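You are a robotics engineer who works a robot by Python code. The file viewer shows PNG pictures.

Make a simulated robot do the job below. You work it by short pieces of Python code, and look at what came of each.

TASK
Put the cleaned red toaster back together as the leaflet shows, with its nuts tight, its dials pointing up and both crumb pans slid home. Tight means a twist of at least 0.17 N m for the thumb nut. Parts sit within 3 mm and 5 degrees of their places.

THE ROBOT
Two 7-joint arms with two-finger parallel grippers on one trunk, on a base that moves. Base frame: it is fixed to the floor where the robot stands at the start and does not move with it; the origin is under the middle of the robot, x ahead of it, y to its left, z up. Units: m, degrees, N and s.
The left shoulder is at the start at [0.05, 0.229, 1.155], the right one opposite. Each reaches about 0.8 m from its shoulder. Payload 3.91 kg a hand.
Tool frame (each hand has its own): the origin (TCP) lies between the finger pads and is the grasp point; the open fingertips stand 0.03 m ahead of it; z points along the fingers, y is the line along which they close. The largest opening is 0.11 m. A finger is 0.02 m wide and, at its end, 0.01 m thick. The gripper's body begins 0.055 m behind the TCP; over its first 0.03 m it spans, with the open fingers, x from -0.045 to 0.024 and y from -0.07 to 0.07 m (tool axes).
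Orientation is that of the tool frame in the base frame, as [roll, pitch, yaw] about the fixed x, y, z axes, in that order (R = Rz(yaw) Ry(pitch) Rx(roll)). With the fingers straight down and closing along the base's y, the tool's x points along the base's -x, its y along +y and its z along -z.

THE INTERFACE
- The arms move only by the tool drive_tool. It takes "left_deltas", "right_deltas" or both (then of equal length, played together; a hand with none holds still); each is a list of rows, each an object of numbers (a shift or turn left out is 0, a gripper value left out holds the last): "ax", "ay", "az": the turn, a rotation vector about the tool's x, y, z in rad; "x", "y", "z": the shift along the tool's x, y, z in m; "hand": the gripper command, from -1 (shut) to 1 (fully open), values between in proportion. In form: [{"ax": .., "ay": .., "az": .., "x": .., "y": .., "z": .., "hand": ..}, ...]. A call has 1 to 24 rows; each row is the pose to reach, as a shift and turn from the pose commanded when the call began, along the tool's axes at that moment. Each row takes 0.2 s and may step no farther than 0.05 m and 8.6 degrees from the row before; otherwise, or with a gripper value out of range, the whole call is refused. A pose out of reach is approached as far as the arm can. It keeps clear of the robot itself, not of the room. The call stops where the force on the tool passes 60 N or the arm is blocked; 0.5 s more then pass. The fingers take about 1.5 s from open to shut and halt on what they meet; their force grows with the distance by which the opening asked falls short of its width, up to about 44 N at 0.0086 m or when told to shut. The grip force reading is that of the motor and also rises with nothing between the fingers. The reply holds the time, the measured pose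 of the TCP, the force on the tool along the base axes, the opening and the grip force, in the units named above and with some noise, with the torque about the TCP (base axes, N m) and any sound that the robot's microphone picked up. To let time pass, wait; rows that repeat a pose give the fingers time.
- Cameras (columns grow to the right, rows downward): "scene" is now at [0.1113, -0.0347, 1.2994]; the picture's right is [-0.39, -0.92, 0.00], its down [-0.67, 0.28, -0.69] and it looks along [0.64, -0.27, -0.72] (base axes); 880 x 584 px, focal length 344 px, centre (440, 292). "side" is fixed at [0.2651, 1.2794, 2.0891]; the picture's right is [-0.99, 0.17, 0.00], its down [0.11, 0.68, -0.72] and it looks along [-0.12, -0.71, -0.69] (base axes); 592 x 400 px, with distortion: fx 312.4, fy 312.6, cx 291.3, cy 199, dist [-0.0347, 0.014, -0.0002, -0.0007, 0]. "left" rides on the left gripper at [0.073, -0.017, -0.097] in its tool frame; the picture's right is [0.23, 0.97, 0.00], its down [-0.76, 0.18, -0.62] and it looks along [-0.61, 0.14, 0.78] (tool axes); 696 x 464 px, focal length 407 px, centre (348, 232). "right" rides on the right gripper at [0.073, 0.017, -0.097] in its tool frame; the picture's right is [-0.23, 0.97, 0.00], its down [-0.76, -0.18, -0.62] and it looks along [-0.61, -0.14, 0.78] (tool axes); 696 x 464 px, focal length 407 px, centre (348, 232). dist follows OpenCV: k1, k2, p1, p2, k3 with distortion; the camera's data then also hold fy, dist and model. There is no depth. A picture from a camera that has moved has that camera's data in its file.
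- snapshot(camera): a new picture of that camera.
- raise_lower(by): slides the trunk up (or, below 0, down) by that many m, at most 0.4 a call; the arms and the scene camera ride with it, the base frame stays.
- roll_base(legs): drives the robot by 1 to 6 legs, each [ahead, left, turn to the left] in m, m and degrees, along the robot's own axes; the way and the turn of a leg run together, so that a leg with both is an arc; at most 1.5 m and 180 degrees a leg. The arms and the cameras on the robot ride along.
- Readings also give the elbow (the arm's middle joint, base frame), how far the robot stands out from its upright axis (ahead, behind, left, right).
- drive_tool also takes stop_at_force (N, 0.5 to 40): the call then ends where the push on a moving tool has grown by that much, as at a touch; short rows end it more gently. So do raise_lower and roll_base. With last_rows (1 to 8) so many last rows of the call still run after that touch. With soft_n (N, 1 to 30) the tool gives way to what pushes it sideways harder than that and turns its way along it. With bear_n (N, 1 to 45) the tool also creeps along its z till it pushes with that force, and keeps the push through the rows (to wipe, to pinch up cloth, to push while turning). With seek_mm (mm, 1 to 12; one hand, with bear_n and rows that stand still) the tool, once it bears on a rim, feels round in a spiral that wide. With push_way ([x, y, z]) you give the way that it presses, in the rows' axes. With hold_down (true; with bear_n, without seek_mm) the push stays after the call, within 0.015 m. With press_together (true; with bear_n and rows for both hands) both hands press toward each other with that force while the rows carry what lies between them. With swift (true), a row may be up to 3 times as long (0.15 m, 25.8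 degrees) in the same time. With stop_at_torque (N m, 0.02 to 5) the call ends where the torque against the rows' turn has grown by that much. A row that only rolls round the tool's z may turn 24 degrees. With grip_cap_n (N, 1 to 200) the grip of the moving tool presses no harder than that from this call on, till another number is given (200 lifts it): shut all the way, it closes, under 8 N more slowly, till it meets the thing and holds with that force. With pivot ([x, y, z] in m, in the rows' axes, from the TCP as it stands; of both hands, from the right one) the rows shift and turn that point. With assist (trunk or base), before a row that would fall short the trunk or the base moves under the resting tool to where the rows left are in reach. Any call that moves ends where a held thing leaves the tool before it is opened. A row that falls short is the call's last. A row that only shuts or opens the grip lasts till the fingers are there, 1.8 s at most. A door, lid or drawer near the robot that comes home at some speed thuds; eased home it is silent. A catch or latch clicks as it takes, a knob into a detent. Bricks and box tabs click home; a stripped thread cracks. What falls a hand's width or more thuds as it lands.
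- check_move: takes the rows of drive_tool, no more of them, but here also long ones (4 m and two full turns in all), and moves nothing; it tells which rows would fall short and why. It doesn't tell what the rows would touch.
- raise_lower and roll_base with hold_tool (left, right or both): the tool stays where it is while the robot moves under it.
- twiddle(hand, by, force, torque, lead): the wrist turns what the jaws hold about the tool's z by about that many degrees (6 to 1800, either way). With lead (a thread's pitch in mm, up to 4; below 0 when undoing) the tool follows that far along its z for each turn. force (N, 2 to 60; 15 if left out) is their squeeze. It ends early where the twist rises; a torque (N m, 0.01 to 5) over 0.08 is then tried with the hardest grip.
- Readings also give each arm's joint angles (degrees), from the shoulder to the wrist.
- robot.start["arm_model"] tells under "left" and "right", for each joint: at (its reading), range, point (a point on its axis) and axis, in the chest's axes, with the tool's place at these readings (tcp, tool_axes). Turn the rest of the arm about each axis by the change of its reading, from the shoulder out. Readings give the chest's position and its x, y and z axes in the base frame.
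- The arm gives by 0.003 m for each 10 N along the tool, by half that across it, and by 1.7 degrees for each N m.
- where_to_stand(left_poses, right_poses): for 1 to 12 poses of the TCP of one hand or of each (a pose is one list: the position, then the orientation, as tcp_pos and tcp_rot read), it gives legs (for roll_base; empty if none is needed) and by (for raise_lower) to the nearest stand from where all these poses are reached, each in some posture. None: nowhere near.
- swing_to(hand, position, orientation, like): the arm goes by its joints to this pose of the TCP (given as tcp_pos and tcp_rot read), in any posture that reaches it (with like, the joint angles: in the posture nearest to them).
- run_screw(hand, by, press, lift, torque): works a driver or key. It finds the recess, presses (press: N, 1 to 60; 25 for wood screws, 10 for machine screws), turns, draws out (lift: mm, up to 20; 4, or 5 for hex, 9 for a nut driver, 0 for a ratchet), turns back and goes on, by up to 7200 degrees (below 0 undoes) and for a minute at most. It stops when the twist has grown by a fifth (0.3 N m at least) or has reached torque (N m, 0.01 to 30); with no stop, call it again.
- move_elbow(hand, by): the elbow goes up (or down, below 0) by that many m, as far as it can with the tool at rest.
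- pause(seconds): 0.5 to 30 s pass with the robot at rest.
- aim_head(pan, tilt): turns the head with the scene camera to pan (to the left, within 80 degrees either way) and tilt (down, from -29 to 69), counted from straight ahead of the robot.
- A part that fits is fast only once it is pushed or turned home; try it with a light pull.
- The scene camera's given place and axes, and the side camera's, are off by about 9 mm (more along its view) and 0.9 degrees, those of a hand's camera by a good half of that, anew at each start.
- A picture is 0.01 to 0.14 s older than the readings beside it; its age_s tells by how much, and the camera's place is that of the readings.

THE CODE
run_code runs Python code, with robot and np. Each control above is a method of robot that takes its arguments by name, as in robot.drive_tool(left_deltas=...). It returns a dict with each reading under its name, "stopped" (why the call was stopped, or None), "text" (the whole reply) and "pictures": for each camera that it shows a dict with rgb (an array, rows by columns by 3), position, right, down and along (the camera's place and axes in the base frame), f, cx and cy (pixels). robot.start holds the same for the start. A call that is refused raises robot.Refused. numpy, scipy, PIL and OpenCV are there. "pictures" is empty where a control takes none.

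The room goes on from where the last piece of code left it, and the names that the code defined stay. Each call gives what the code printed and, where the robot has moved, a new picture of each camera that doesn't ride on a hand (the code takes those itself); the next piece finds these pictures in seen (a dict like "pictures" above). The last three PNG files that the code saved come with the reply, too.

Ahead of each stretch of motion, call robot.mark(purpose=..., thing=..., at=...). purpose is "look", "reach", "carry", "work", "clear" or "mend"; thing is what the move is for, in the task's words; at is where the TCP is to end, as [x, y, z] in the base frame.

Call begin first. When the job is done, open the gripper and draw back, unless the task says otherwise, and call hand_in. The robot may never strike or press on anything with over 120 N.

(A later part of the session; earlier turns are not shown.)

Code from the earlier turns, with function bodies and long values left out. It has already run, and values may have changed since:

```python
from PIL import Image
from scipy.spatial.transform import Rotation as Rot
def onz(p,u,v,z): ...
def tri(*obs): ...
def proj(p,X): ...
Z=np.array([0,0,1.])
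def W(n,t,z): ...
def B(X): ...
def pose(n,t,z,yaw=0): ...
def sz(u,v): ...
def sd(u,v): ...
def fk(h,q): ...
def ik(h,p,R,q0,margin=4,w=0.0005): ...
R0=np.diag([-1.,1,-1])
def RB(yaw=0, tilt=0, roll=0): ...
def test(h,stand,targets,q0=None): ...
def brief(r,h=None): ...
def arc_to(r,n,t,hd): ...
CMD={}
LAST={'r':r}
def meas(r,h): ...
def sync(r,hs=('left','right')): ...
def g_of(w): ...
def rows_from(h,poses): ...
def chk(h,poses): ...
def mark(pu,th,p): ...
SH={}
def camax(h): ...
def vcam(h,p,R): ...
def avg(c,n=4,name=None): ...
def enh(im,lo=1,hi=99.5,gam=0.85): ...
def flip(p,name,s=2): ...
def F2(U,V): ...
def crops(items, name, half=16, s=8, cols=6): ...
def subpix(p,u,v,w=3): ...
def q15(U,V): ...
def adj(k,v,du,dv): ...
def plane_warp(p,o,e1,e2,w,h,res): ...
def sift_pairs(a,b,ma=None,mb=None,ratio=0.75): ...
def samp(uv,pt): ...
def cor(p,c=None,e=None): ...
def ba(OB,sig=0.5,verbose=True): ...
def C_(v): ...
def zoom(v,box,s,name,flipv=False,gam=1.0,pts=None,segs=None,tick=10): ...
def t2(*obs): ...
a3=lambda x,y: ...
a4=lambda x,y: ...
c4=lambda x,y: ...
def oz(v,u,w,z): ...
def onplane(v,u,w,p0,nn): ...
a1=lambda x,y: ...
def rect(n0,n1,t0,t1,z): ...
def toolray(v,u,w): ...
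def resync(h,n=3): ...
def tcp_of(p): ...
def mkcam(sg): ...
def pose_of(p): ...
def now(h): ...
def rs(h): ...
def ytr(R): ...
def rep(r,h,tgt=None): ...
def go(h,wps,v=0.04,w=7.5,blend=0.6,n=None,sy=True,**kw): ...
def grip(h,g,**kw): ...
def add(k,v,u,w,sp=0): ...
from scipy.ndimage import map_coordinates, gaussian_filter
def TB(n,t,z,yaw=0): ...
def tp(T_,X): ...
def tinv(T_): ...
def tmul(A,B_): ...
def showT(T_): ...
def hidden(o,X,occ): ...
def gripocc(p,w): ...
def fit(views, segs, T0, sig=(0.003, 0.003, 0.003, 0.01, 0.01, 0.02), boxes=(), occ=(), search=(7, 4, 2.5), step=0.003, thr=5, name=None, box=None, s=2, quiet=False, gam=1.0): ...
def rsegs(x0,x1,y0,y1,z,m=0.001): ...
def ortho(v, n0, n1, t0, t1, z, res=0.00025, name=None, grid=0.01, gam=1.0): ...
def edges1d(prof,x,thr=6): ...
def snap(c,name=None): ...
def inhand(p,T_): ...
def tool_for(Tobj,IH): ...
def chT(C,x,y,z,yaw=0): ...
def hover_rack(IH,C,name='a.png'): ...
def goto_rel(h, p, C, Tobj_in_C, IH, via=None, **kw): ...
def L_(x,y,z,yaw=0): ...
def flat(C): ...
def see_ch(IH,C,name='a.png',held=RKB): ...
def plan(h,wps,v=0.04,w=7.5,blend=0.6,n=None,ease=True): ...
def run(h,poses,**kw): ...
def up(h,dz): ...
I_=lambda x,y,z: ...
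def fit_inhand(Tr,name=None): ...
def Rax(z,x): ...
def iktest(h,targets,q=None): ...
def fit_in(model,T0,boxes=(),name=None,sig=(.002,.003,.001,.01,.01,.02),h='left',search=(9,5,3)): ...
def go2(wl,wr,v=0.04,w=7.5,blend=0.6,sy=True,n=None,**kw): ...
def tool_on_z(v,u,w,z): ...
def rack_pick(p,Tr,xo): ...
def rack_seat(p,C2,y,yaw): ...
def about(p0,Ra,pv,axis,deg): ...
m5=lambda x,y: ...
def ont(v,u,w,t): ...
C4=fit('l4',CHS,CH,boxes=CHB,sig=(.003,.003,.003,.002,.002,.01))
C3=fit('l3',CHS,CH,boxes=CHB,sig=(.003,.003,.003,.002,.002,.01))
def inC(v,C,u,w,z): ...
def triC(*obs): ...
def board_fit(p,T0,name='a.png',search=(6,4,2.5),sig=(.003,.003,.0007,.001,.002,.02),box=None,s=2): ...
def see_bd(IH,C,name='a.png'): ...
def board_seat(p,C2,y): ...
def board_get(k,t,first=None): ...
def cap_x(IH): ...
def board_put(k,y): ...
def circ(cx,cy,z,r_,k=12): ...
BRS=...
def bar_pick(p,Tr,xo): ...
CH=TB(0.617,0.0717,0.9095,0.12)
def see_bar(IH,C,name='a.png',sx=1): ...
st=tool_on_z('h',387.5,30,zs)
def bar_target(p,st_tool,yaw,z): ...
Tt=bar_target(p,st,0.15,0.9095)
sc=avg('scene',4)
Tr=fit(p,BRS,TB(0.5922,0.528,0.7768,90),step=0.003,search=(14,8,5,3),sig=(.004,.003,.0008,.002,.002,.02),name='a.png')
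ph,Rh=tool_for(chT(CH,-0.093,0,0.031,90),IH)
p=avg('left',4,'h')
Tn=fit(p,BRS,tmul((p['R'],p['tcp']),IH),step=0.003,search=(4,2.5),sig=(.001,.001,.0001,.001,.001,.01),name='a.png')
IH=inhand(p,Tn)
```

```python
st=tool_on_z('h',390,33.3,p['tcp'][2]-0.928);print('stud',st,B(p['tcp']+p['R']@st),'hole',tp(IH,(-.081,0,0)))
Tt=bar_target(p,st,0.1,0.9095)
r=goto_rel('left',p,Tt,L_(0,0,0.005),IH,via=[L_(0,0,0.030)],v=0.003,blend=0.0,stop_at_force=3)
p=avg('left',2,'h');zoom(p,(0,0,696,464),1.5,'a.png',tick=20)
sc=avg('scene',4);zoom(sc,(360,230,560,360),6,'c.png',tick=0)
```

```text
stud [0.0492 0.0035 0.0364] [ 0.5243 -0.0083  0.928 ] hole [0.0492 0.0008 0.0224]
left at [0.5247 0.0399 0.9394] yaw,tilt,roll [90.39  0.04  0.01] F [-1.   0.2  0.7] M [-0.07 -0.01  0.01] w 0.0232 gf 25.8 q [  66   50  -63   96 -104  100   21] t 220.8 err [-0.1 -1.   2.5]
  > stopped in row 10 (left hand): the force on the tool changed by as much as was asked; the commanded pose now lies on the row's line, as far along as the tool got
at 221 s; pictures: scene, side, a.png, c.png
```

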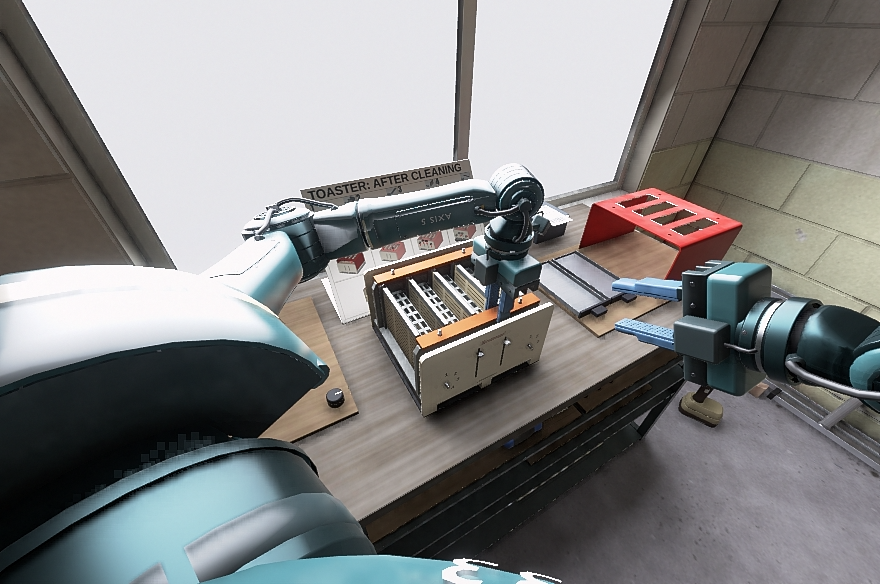

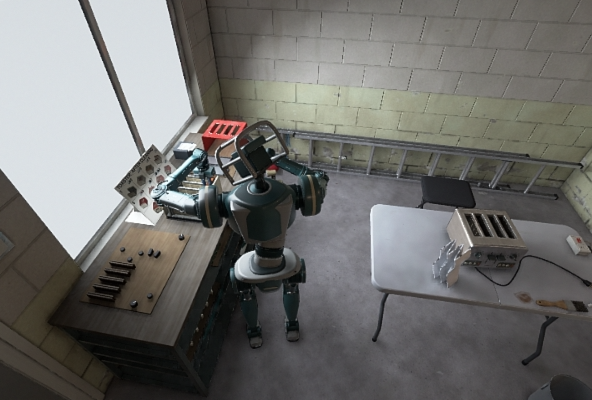

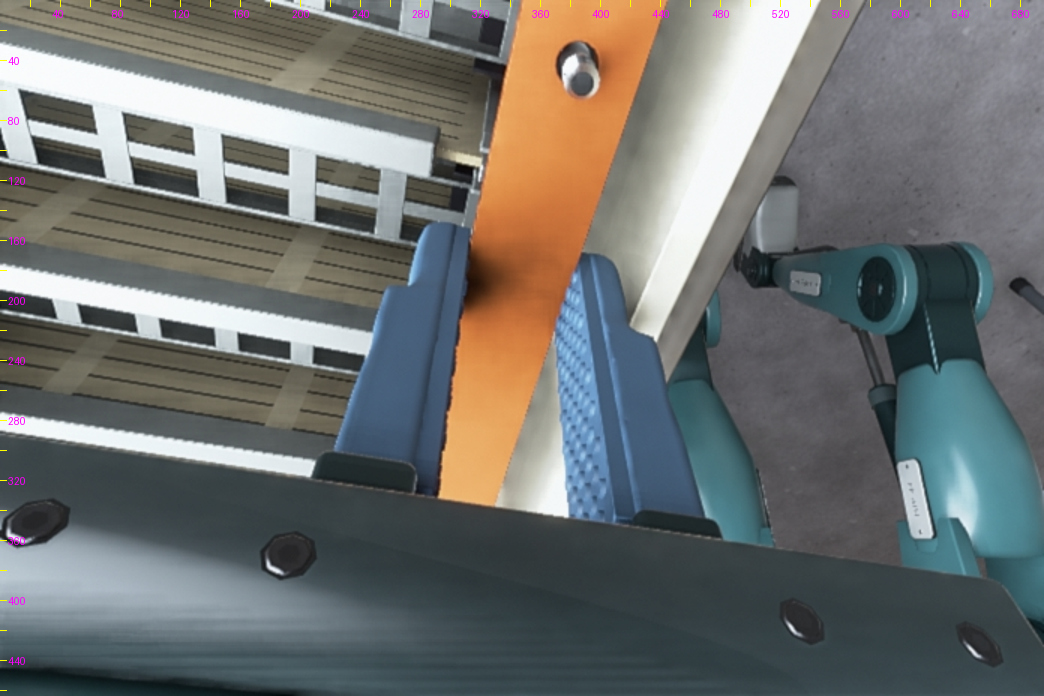

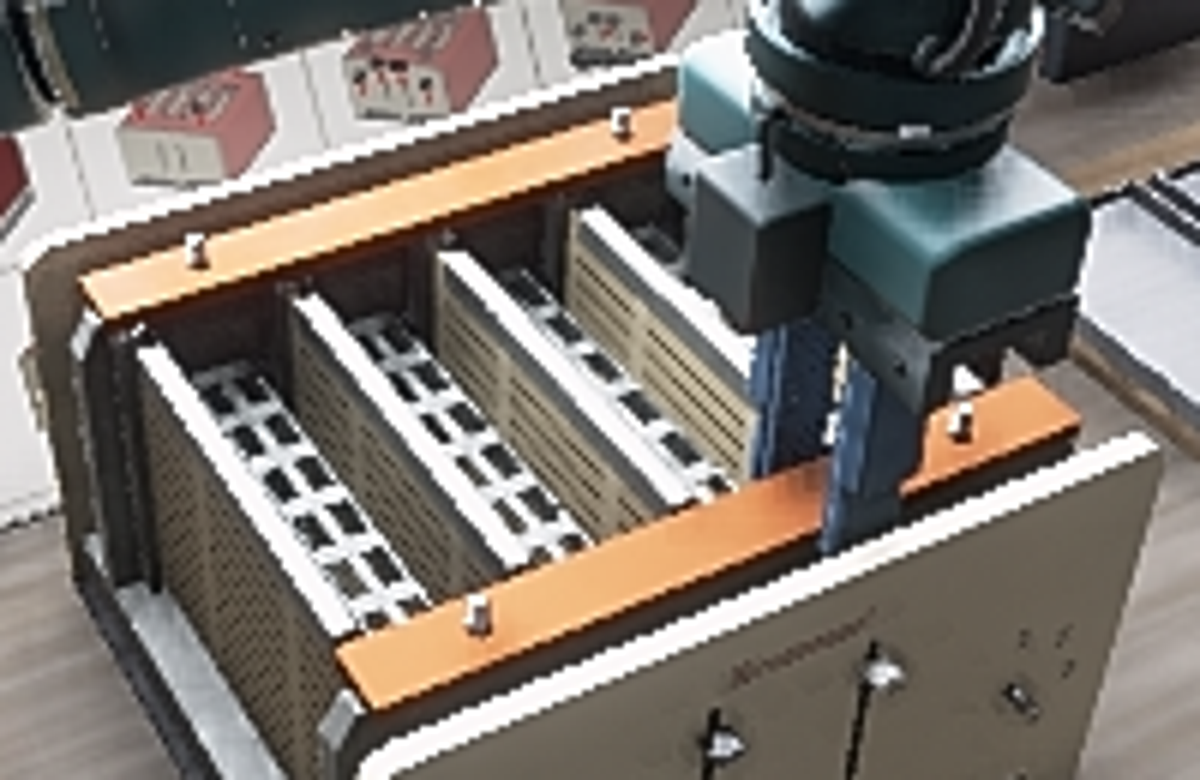

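```python
sc=avg('scene',6,'s5');zoom('s4',(560,170,760,310),7,'a.png',tick=10);zoom('s2',(110,130,310,260),7,'b.png',tick=10)
```

```text
at 221 s; pictures: a.png, b.png
```

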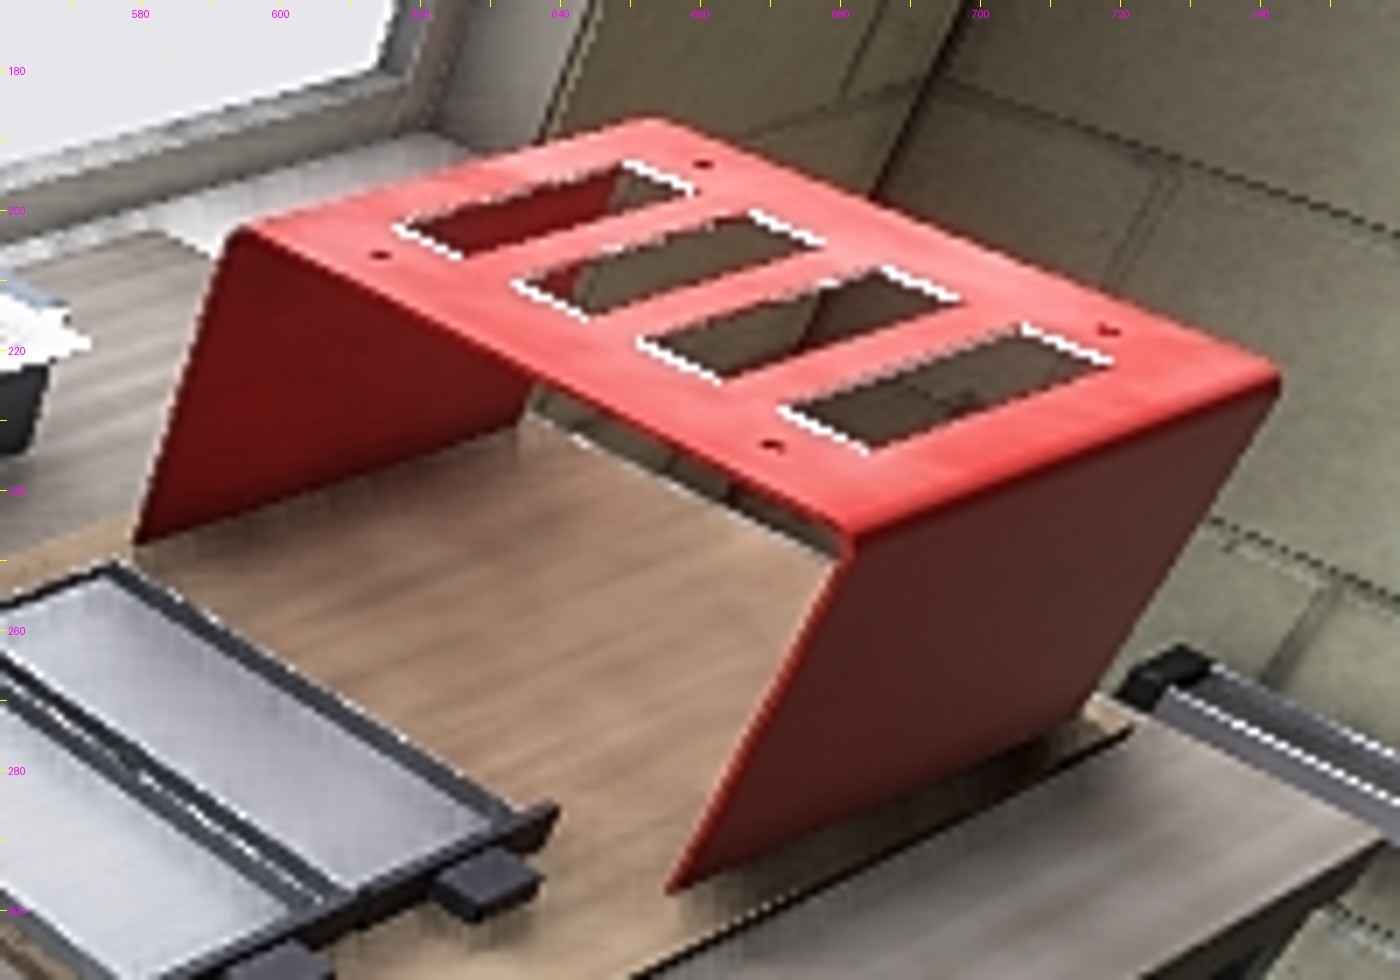

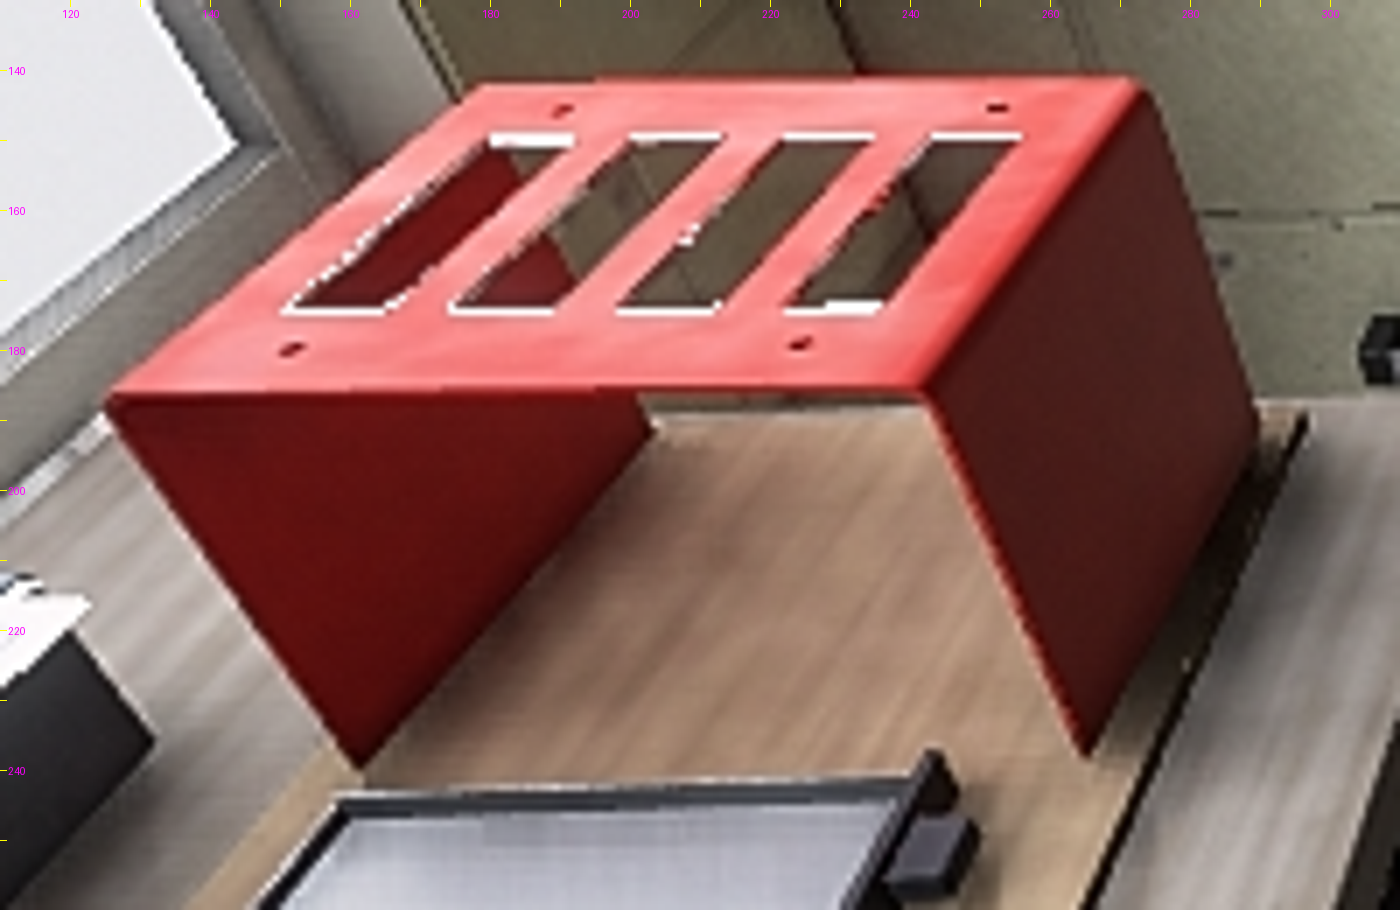

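```python
a4=lambda x,y:('s4',560+x/7,170+y/7);a2=lambda x,y:('s2',110+x/7,130+y/7)
print('feet',oz(*a4(136,546),.769),oz(*a4(670,893),.769),oz(*a4(1085,708),.769),'|',oz(*a2(360,770),.769),oz(*a2(1087,757),.769),oz(*a2(654,434),.769),oz('s0',609,250,.769),oz('s0',659,332,.769))
print('hole',t2(a4(380,255),('s0',480+525/3,150+174/3)),t2(a4(771,444),('s0',480+656/3,150+324/3)))
for z in(0.905,0.912,0.92):
    H=np.array([oz(*a4(*h),z) for h in[(380,255),(771,444),(1108,330),(702,164)]]);print(z,H.mean(0),H[0]-H[1],H[0]-H[3])
r=LAST['r'];q0=np.array(r['left_joint angles'])
test('left',(0.096,-0.13,-70.9,1.155),[('pick',(0.63,-0.555,0.93),RB(90)),('up',(0.63,-0.555,1.10),RB(90))],q0)
test('left',(0.096,0.37,-70.9,1.155),[('hi',(0.617,0.072,1.10),RB(180)),('lo',(0.617,0.072,0.935),RB(180))],q0)
test('left',(0.096,0.37,-70.9,1.22),[('hi',(0.617,0.072,1.10),RB(180)),('lo',(0.617,0.072,0.935),RB(180))],q0)
```

```text
feet [ 0.7609 -0.4533  0.769 ] [ 0.5051 -0.4464  0.769 ] [ 0.5    -0.6902  0.769 ] | [ 0.7608 -0.4561  0.769 ] [ 0.502  -0.4495  0.769 ] [ 0.7539 -0.6931  0.769 ] [ 0.7608 -0.4529  0.769 ] [ 0.5063 -0.4484  0.769 ]
hole (array([ 0.713 , -0.4769,  0.9166]), [0.0001, 0.0001]) (array([ 0.5534, -0.4744,  0.9163]), [0.0001, 0.0001])
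0.905 [ 0.6434 -0.5937  0.905 ] [ 0.1641 -0.0028  0.    ] [0.004  0.1899 0.    ]
0.912 [ 0.6357 -0.5778  0.912 ] [ 0.1613 -0.0027  0.    ] [0.0039 0.1866 0.    ]
0.92 [ 0.6269 -0.5597  0.92  ] [ 0.1581 -0.0027  0.    ] [0.0038 0.1829 0.    ]
pick         err 0.0000 [  73.   43.  -65.   61. -107.   96.   -4.] elbow [ 0.59 -0.26  1.09]
up           err 0.0000 [  96.   40.  -71.   55. -100.  111.   -5.] elbow [ 0.58 -0.28  1.19]
hi           err 0.0000 [ 98.  66. -77.  91. -86. 111.  98.] elbow [0.63 0.35 1.18]
lo           err 0.0000 [ 82.  70. -85.  96. -93.  88.  98.] elbow [0.64 0.37 1.14]
hi           err 0.0000 [ 72.  65. -54.  95. -96. 111.  98.] elbow [0.63 0.35 1.19]
lo           err 0.0000 [  55.   66.  -61.   94. -104.   87.   96.] elbow [0.63 0.37 1.14]
at 221 s; pictures: none, as the robot has not moved
```

```python
mark('clear','clamp bar 2',up('left',0.05))
r=grip('left',g_of(0.0275))
mark('reach','red shell',W(0.632,-0.57,0.93))
r=go('left',[(up('left',0.045),None,g_of(0.03)),(W(0.632,-0.02,1.02),RB(89),g_of(0.045))],blend=0.8)
p=avg('left',3,'top1');zoom(p,(0,0,696,464),1.5,'a.png',tick=20)
def base_to(n,t,hd):
    leg=arc_to(LAST['r'],n,t,hd);print('leg',np.round(leg,3))
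    r=robot.roll_base(legs=[leg]);LAST['r']=r;x,y,h=r['robot x, y, heading'];print('base',B(np.array([x,y,0])),round(h+19.5,1))
    for h in('left','right'): CMD[h]=rep(r,h)
    return r
r=base_to(0.096,-0.14,-70.9)
p=avg('left',3,'sh1');zoom(p,(0,0,696,464),2,'b.png',tick=20)
```

```text
left at [0.5247 0.0399 0.9394] yaw,tilt,roll [90.39  0.04  0.01] F [ 0.1  0.7 -0.2] M [ 0.01 -0.01  0.03] w 0.0272 gf 0.1 q [  66   51  -63   96 -104  100   21] t 221.4 
left at [ 0.6312 -0.0208  1.0211] yaw,tilt,roll [89.05 -0.27 -0.26] F [ 0.7 -0.5  0.1] M [-0.02 -0.03  0.  ] w 0.045 gf 0.0 q [  83   42  -64   62 -105  105   -4] t 223.4 err [-0.8 -0.8  1.1]
leg [ 0.517 -0.179  0.   ]
base [ 0.0961 -0.1347  0.    ] -70.9
left at [ 0.6257 -0.5603  1.0203] yaw,tilt,roll [88.76 -0.37 -0.34] F [-0.2  0.2 -0.5] M [-0.01 -0.    0.01] w 0.045 gf 0.1 q [  83   42  -64   62 -105  105   -4] t 226.6 
right at [ 0.324  -0.5382  1.0594] yaw,tilt,roll [ 89.34   0.2  -63.58] F [-0.  -0.2  0.1] M [-0.01  0.03  0.  ] w 0.0401 gf 0.0 q [  58   22  -57  110 -117   53   93] t 226.6
at 227 s; pictures: scene, side, a.png, b.png
```

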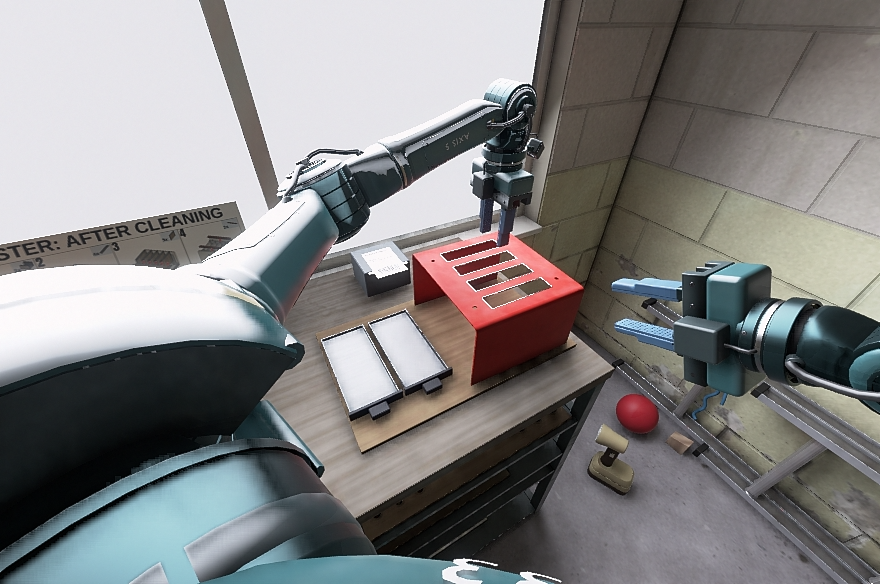

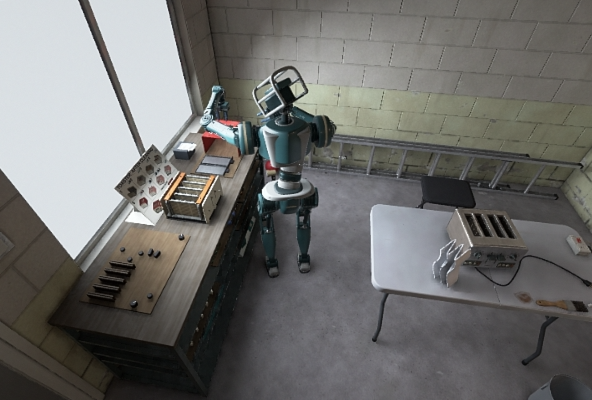

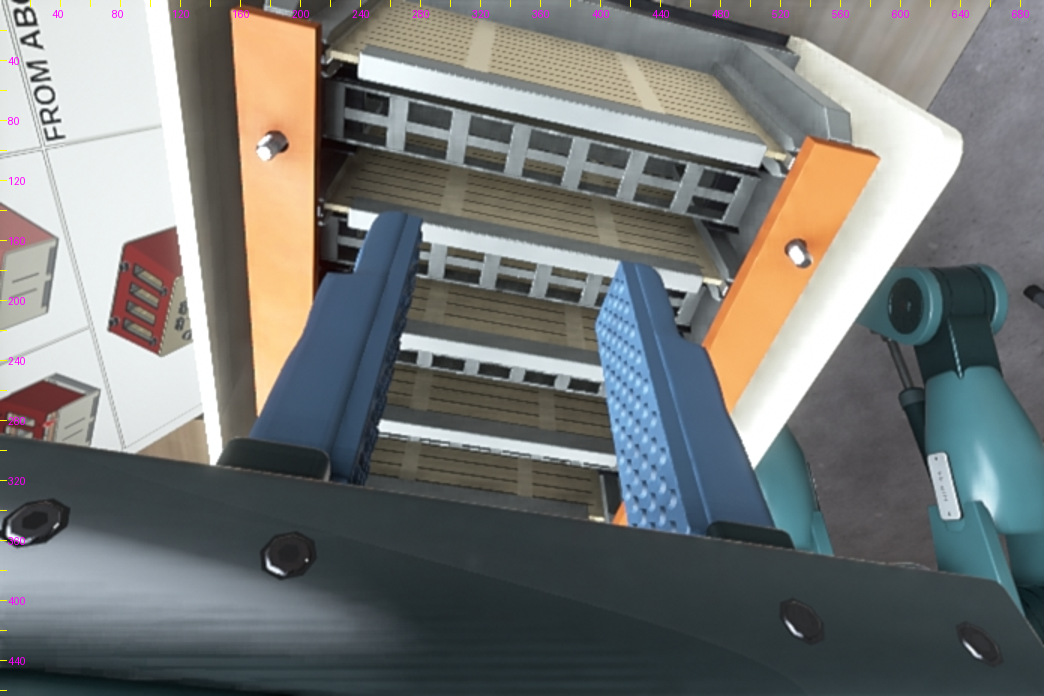

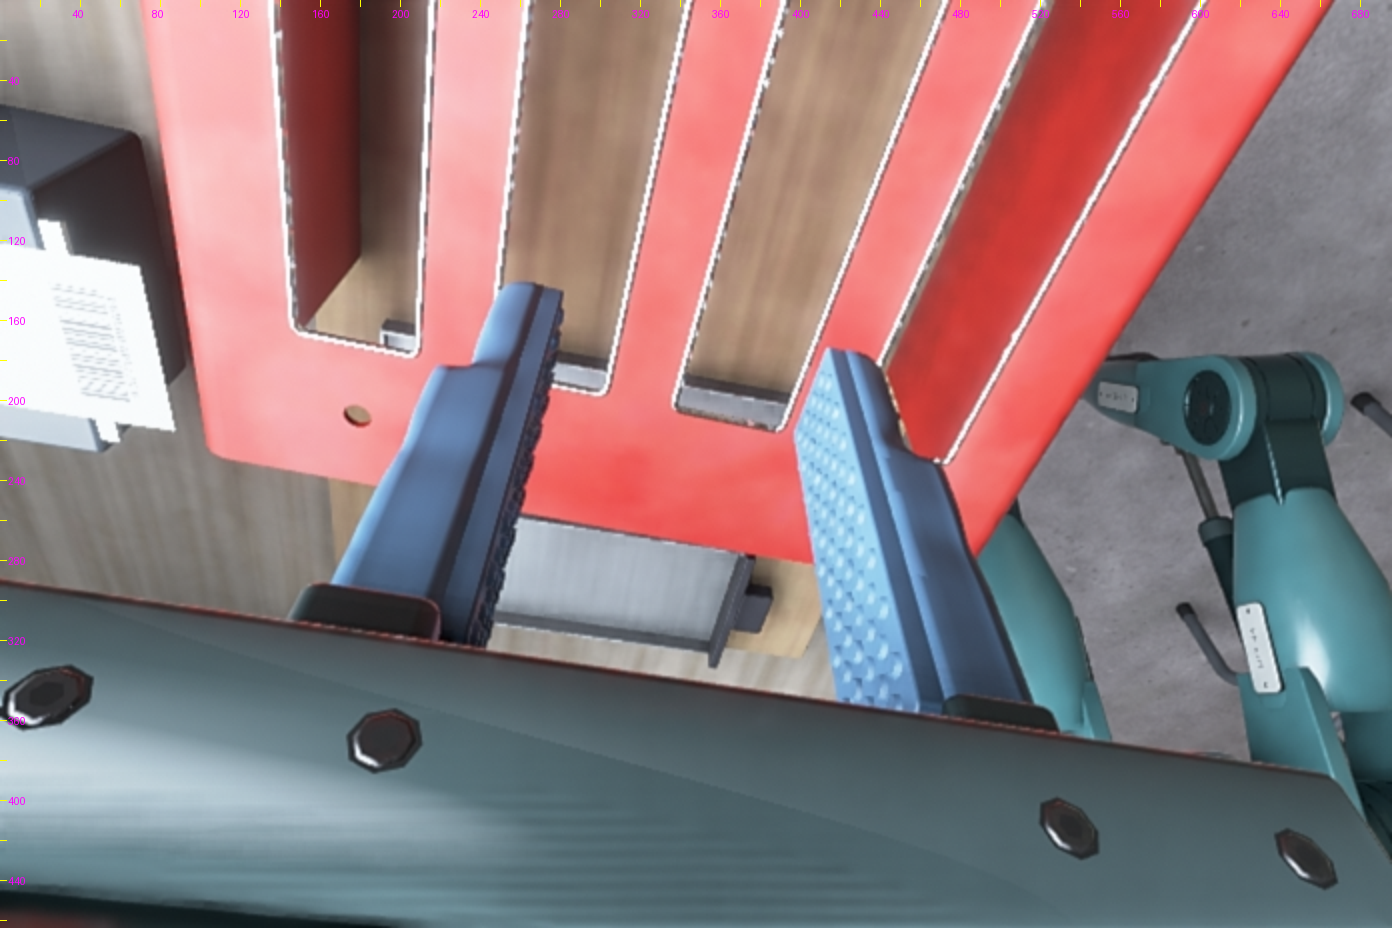

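```python
sc=avg('scene',6,'s6');zoom('s6',(400,220,600,395),6,'b.png',tick=10)
for z in(0.912,0.915,0.918):
    a=ortho('sh1',0.49,0.78,-0.56,-0.55,z,0.0002).astype(float);ns=0.78-(np.arange(a.shape[0])+.5)*.0002
    print(z,edges1d((a[...,0]-a[...,1]).mean(1),ns,2))
ortho('sh1',0.49,0.78,-0.64,-0.43,0.915,0.0003,'a.png',0.02)
Image.fromarray(SH['sh1']['rgb']).crop((0,100,100,230)).rotate(100,expand=True,resample=Image.BICUBIC).resize((900,700),Image.BICUBIC).save('c.png')
```

```text
0.912 [(0.7553, 8), (0.7275, -8), (0.7259, 6), (0.7079, -2), (0.6929, -3), (0.6911, 8), (0.6723, -10), (0.6703, 3), (0.6377, -3), (0.6359, 11), (0.6171, -14), (0.6151, 3), (0.5825, -3), (0.5807, 11), (0.5619, -11), (0.5581, 7), (0.5277, -12), (0.5255, 11), (0.4987, -13)]
0.915 [(0.7535, 8), (0.7263, -8), (0.7245, 6), (0.7069, -2), (0.6921, -3), (0.6905, 8), (0.6719, -10), (0.6697, 3), (0.6377, -3), (0.6359, 11), (0.6175, -14), (0.6155, 3), (0.5835, -3), (0.5815, 11), (0.5631, -11), (0.5593, 7), (0.5295, -12), (0.5271, 11), (0.5009, -14)]
0.918 [(0.7519, 8), (0.7501, -2), (0.7249, -7), (0.7233, 6), (0.7059, -2), (0.6913, -3), (0.6897, 8), (0.6713, -10), (0.6693, 3), (0.6377, -3), (0.6359, 12), (0.6179, -14), (0.6157, 3), (0.5843, -3), (0.5825, 11), (0.5643, -11), (0.5605, 8), (0.5311, -13), (0.5289, 11), (0.5029, -14)]
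at 227 s; pictures: b.png, a.png, c.png
```

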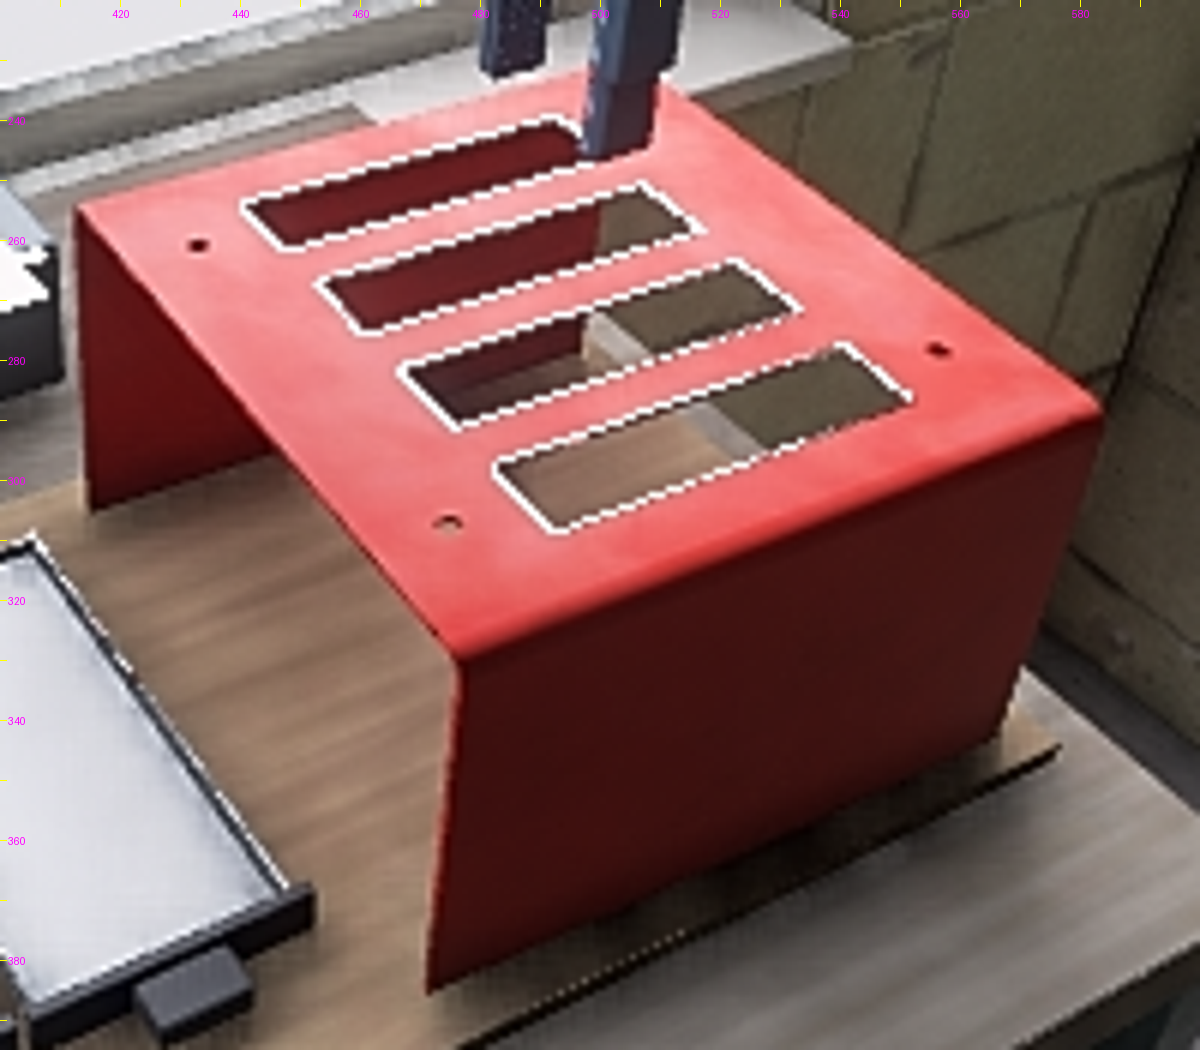

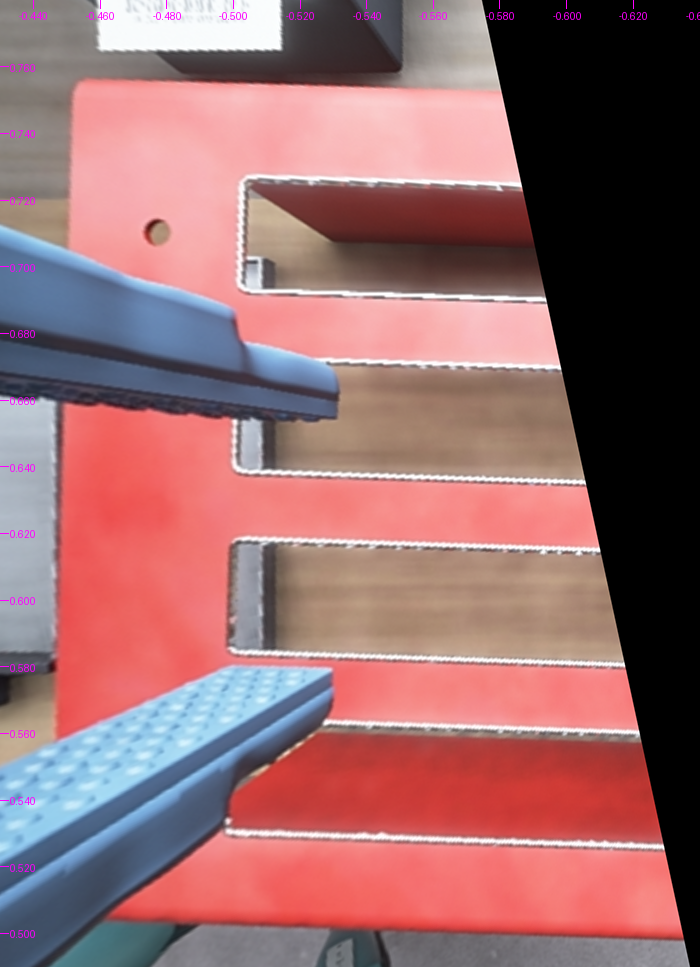

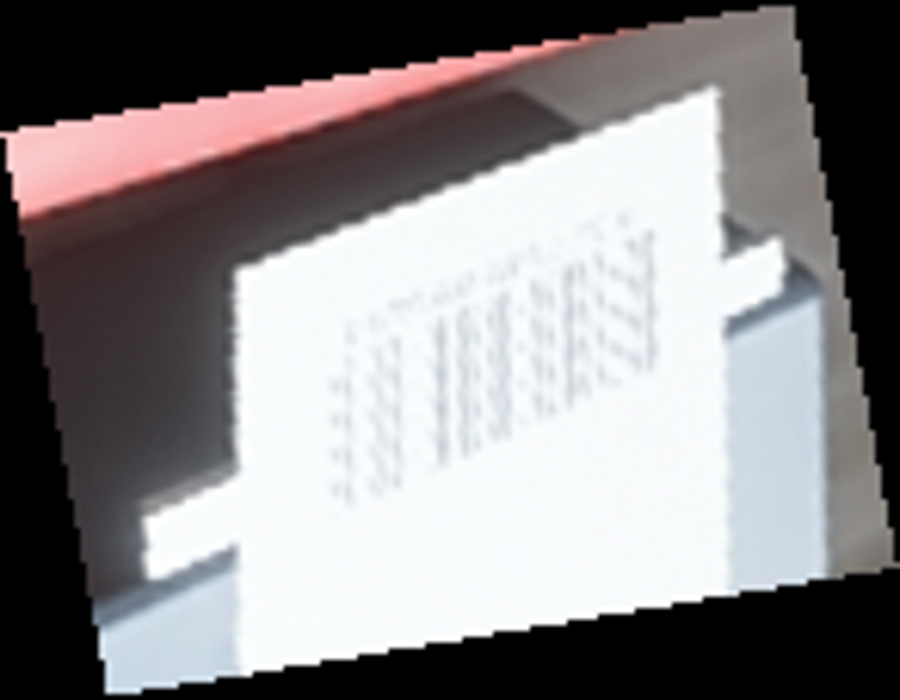

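```python
def red(p):
    p=SH[p] if isinstance(p,str) else p
    a=p['rgb'].astype(float);v=np.clip((a[...,0]-a[...,1])*1.5+20,0,255).astype(np.uint8);q=dict(p);q['rgb']=np.dstack([v]*3);return q
SLS=[]
for y in(-.081,-.027,.027,.081):
    SLS+=[((-.064,y+e*.0178,0),(.064,y+e*.0178,0)) for e in(-1,1)]+[((e*.0700,y-.013,0),(e*.0700,y+.013,0)) for e in(-1,1)]*2
SHH=[]
for sx in(-1,1):
    for sy_ in(-1,1): SHH+=circ(sx*.093,sy_*.081,0,.0038)
Ts=fit(red('sh1'),SLS+SHH,TB(0.6263,-0.570,0.9155,88.5),step=0.003,search=(6,4,2),sig=(.003,.003,.002,.002,.002,.02),name='a.png')
for uv in[(130,232.5),(180,240.5),(290,262),(390,279)]: print('edge',inC('sh1',Ts,*uv,0))
print('hole',inC('sh1',Ts,178.5,207.5,0),'slot end',inC('sh1',Ts,180,174.3,0),inC('sh1',Ts,365,212,0))
Tsc=fit(red('s6'),SLS+SHH,Ts,step=0.004,search=(4,2),sig=(.005,.005,.005,.005,.005,.02))
print('scene holes',[inC('s6',Tsc,400+x/6,220+y/6,0) for x,y in[(198,245),(448,522),(938,350)]])
print('feet',[inC('s6',Tsc,400+x/6,220+y/6,-.147) for x,y in[(90,514),(429,994),(1000,738)]])
```

```text
fit [ 0.6263 -0.5701  0.9163] rx,ry,yaw [-0.12  0.12 88.26] n 247 med px 0.21 sd [0.14 0.03 0.08]
edge [ 0.1209 -0.1105  0.    ]
edge [ 0.12   -0.0801  0.    ]
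edge [ 0.1213 -0.0094 -0.    ]
edge [0.1202 0.0596 0.    ]
hole [ 0.094  -0.0808  0.    ] slot end [ 0.0705 -0.0798  0.    ] [0.0703 0.0282 0.    ]
fit [ 0.6288 -0.5707  0.9175] rx,ry,yaw [-0.22 -0.16 88.91] n 381 med px 0.31 sd [0.78 0.97 0.89]
scene holes [array([ 0.0926, -0.081 ,  0.    ]), array([0.0925, 0.0792, 0.    ]), array([-0.093 ,  0.0812,  0.    ])]
feet [array([ 0.1193, -0.1244, -0.147 ]), array([ 0.1193,  0.1306, -0.147 ]), array([-0.1182,  0.1326, -0.147 ])]
at 227 s; pictures: a.png
```

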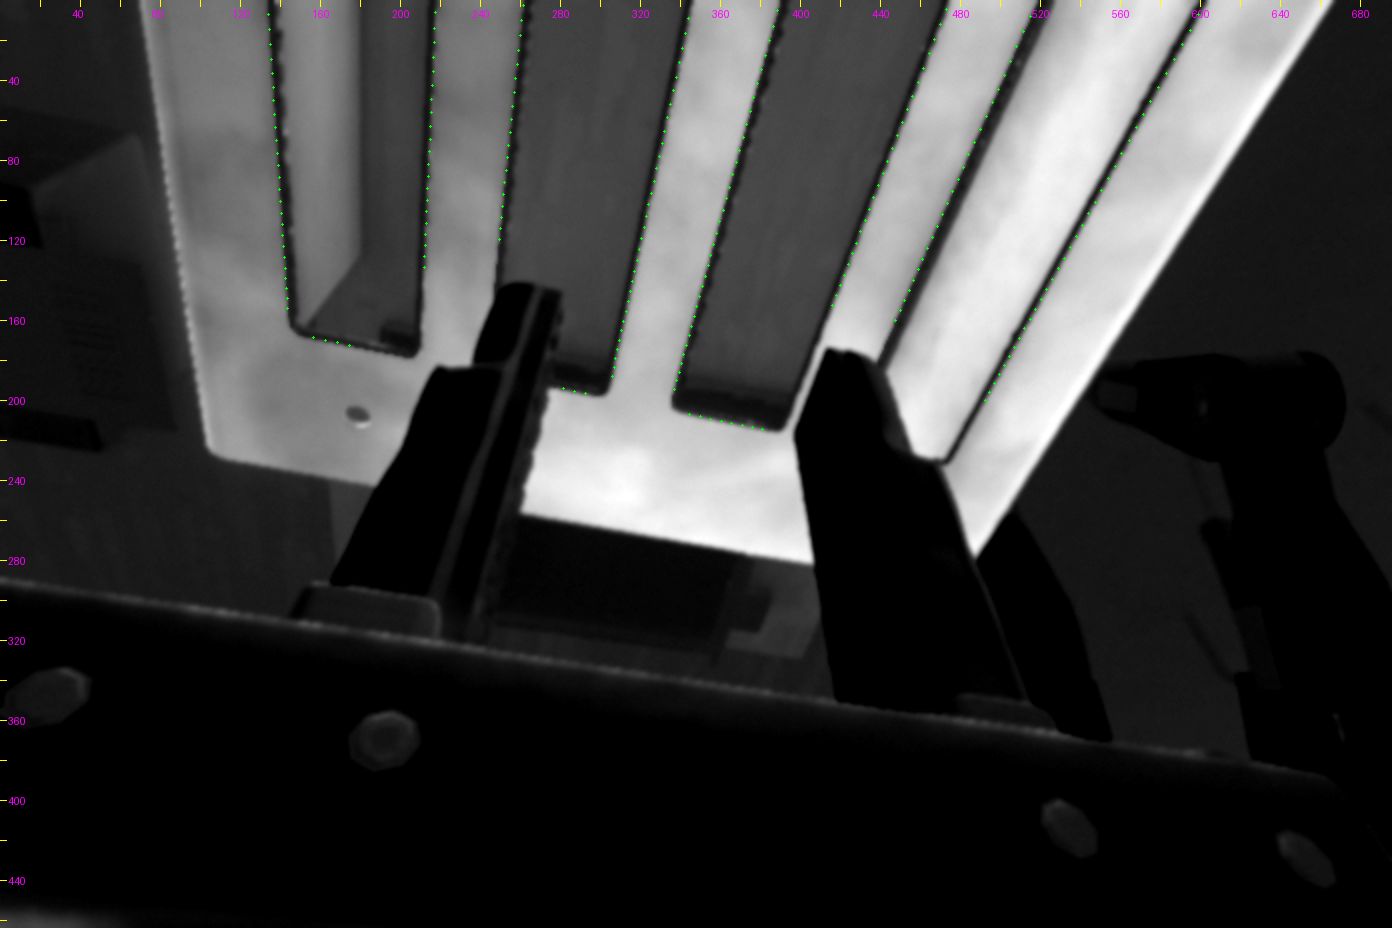

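```python
def prof(p,C,a,b,along,m=9,ch=None,k=400):
    p=SH[p] if isinstance(p,str) else p
    g=p['rgb'].astype(float).mean(2);f=np.linspace(0,1,k)[:,None];P_=np.array(a)*(1-f)+np.array(b)*f
    v=np.mean([map_coordinates(g,(proj(C_(p),tp(C,P_+np.array(along)*s_))-.5)[:,::-1].T,order=1) for s_ in np.linspace(-1,1,m)],0)
    return P_,v
def peaks(P_,v,ax,thr=0.3):
    g=np.gradient(gaussian_filter(v,3));mx=abs(g).max()
    return [(round(float(P_[i,ax]),4),round(float(g[i]),1)) for i in range(1,len(g)-1) if abs(g[i])>thr*mx and abs(g[i])>=abs(g[i-1]) and abs(g[i])>abs(g[i+1])]
rp=red('sh1')
for y in(-.1,-.081,0.0,0.03): print('shell y',y,peaks(*prof(rp,Ts,(.06,y,0),(.135,y,0),(0,.002 if y==-.081 else .006,0)),0,0.15))
zoom('top1',(90,0,260,180),6,'a.png');zoom('top1',(480,10,660,230),5,'b.png')
print('studs',oz('top1',176.5,101,0.928),oz('top1',533.5,172.5,0.928))
for z in(0.0105,0.0125,0.0145):
    print(z,'back',peaks(*prof('top1',CH,(.108,-.08,z),(.135,-.08,z),(0,.01,0)),0),'front',peaks(*prof('top1',CH,(-.108,-.08,z),(-.135,-.08,z),(0,.01,0)),0,0.05))
    print(z,'l3',peaks(*prof('l3',C3,(.108,0,z),(.135,0,z),(0,.01,0)),0),'l4',peaks(*prof('l4',C4,(-.108,0.06,z),(-.135,0.06,z),(0,.01,0)),0))
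```

```text
shell y -0.1 [(0.0703, 2.6), (0.1211, -6.1)]
shell y -0.081 [(0.0683, -2.2), (0.0705, 9.2), (0.0912, -4.4), (0.0963, 6.5), (0.0989, -1.5), (0.1211, -5.6)]
shell y 0.0 [(0.1211, -12.6)]
shell y 0.03 [(0.07, 10.5), (0.1209, -13.8)]
studs [ 0.7099 -0.0096  0.928 ] [ 0.5265 -0.0109  0.928 ]
0.0105 back [(0.1207, 9.9)] front [(-0.1302, -8.7)]
0.0105 l3 [(0.1204, 6.6)] l4 [(-0.1182, 7.1), (-0.1286, -10.3)]
0.0125 back [(0.1198, 10.2)] front [(-0.1286, -8.9), (-0.1344, -0.7)]
0.0125 l3 [(0.1196, 6.6)] l4 [(-0.1182, 7.3), (-0.1284, -10.2)]
0.0145 back [(0.1188, 10.3)] front [(-0.127, -8.9), (-0.1326, -0.7)]
0.0145 l3 [(0.1188, 6.7)] l4 [(-0.1181, 7.3), (-0.1283, -10.1)]
at 227 s; pictures: a.png, b.png
```

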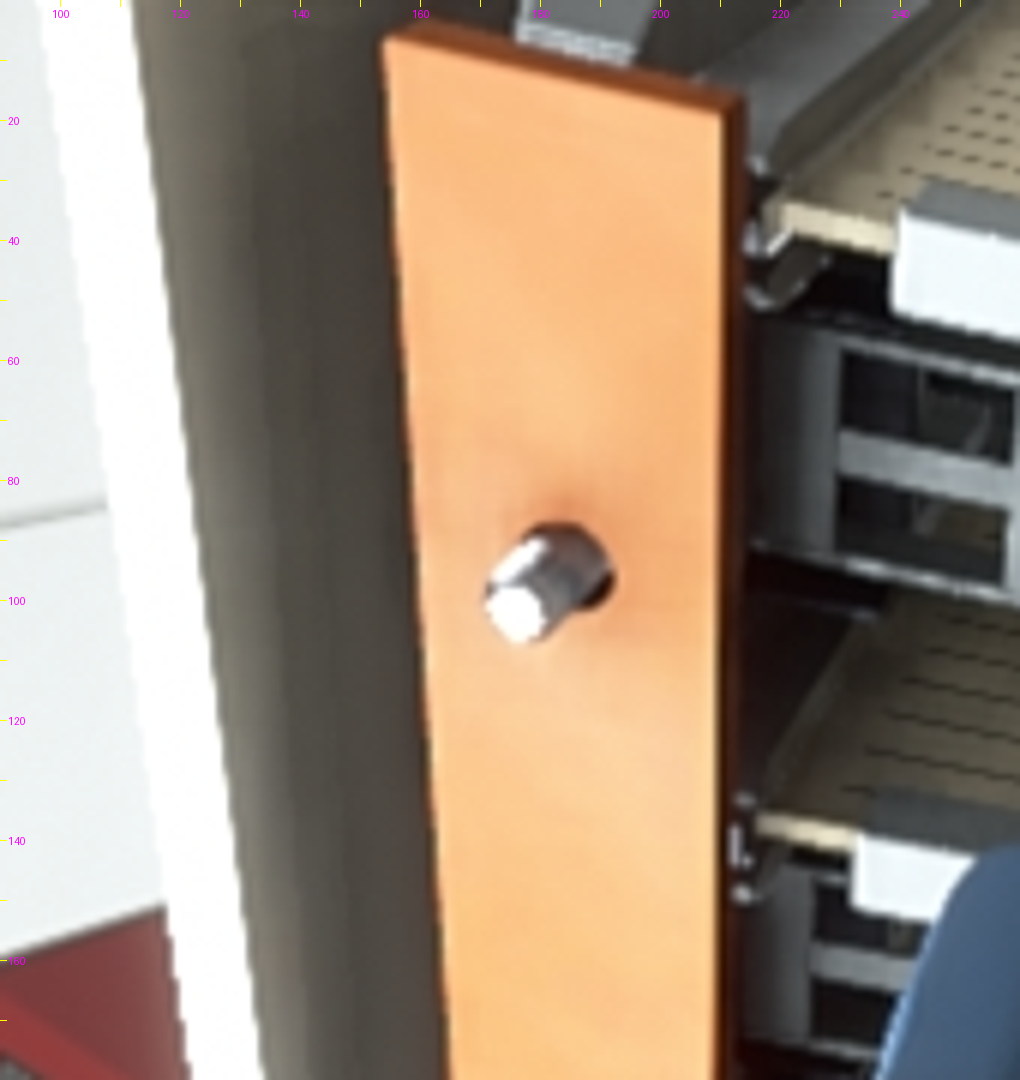

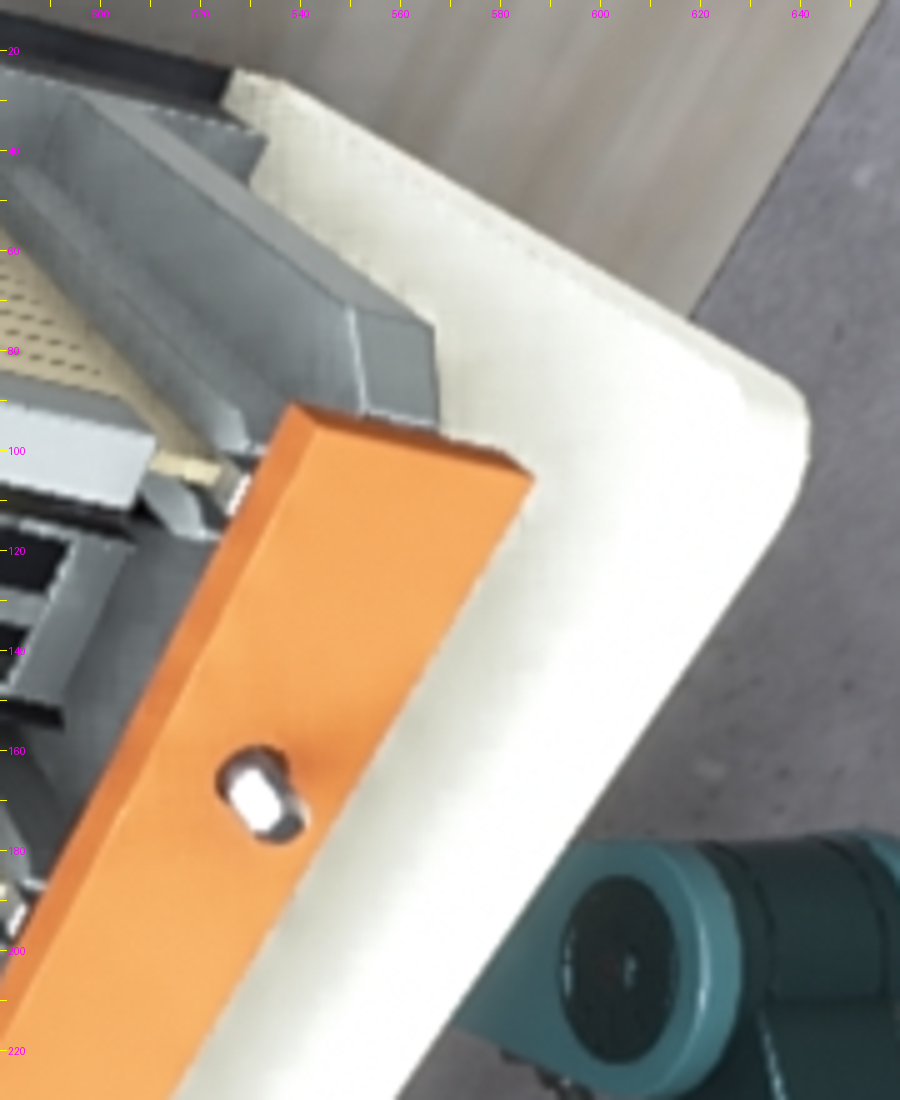

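```python
r=goto_rel('left',dict(SH['sh1']),flat(Ts),L_(0,0,0),I_(0,0,0.042),v=0.02) if False else None
CMD['left']=(SH['sh1']['tcp'],SH['sh1']['R'])
pt,Rt=tool_for(flat(Ts),I_(0,0,0.007))
r=go('left',[(pt+Z*0.04,Rt,g_of(0.036)),(pt,Rt)],v=0.022,sy=False)
p=avg('left',3,'sh2');T2=fit(red(p),SLS,Ts,step=0.003,search=(12,6,3),sig=(.003,.003,.002,.002,.002,.02),name='a.png');I2=inhand(p,T2);print(I2[1],np.degrees(Rot.from_matrix(R0.T@I2[0]).as_rotvec()))
```

```text
left at [ 0.6255 -0.5709  0.9236] yaw,tilt,roll [88.28  0.05  0.21] F [-0.3  0.2 -0.1] M [-0.01 -0.    0.01] w 0.0357 gf 0.1 q [  74   40  -67   58 -107   94   -6] t 228.3 err [-0.8 -0.8  0.3]
fit [ 0.6261 -0.5701  0.9165] rx,ry,yaw [-0.12  0.18 88.2 ] n 189 med px 0.3 sd [3.   0.03 0.05]
[-0.0008 -0.0005  0.0071] [-0.3265  0.2293 -0.0762]
at 228 s; pictures: scene, side, a.png
```

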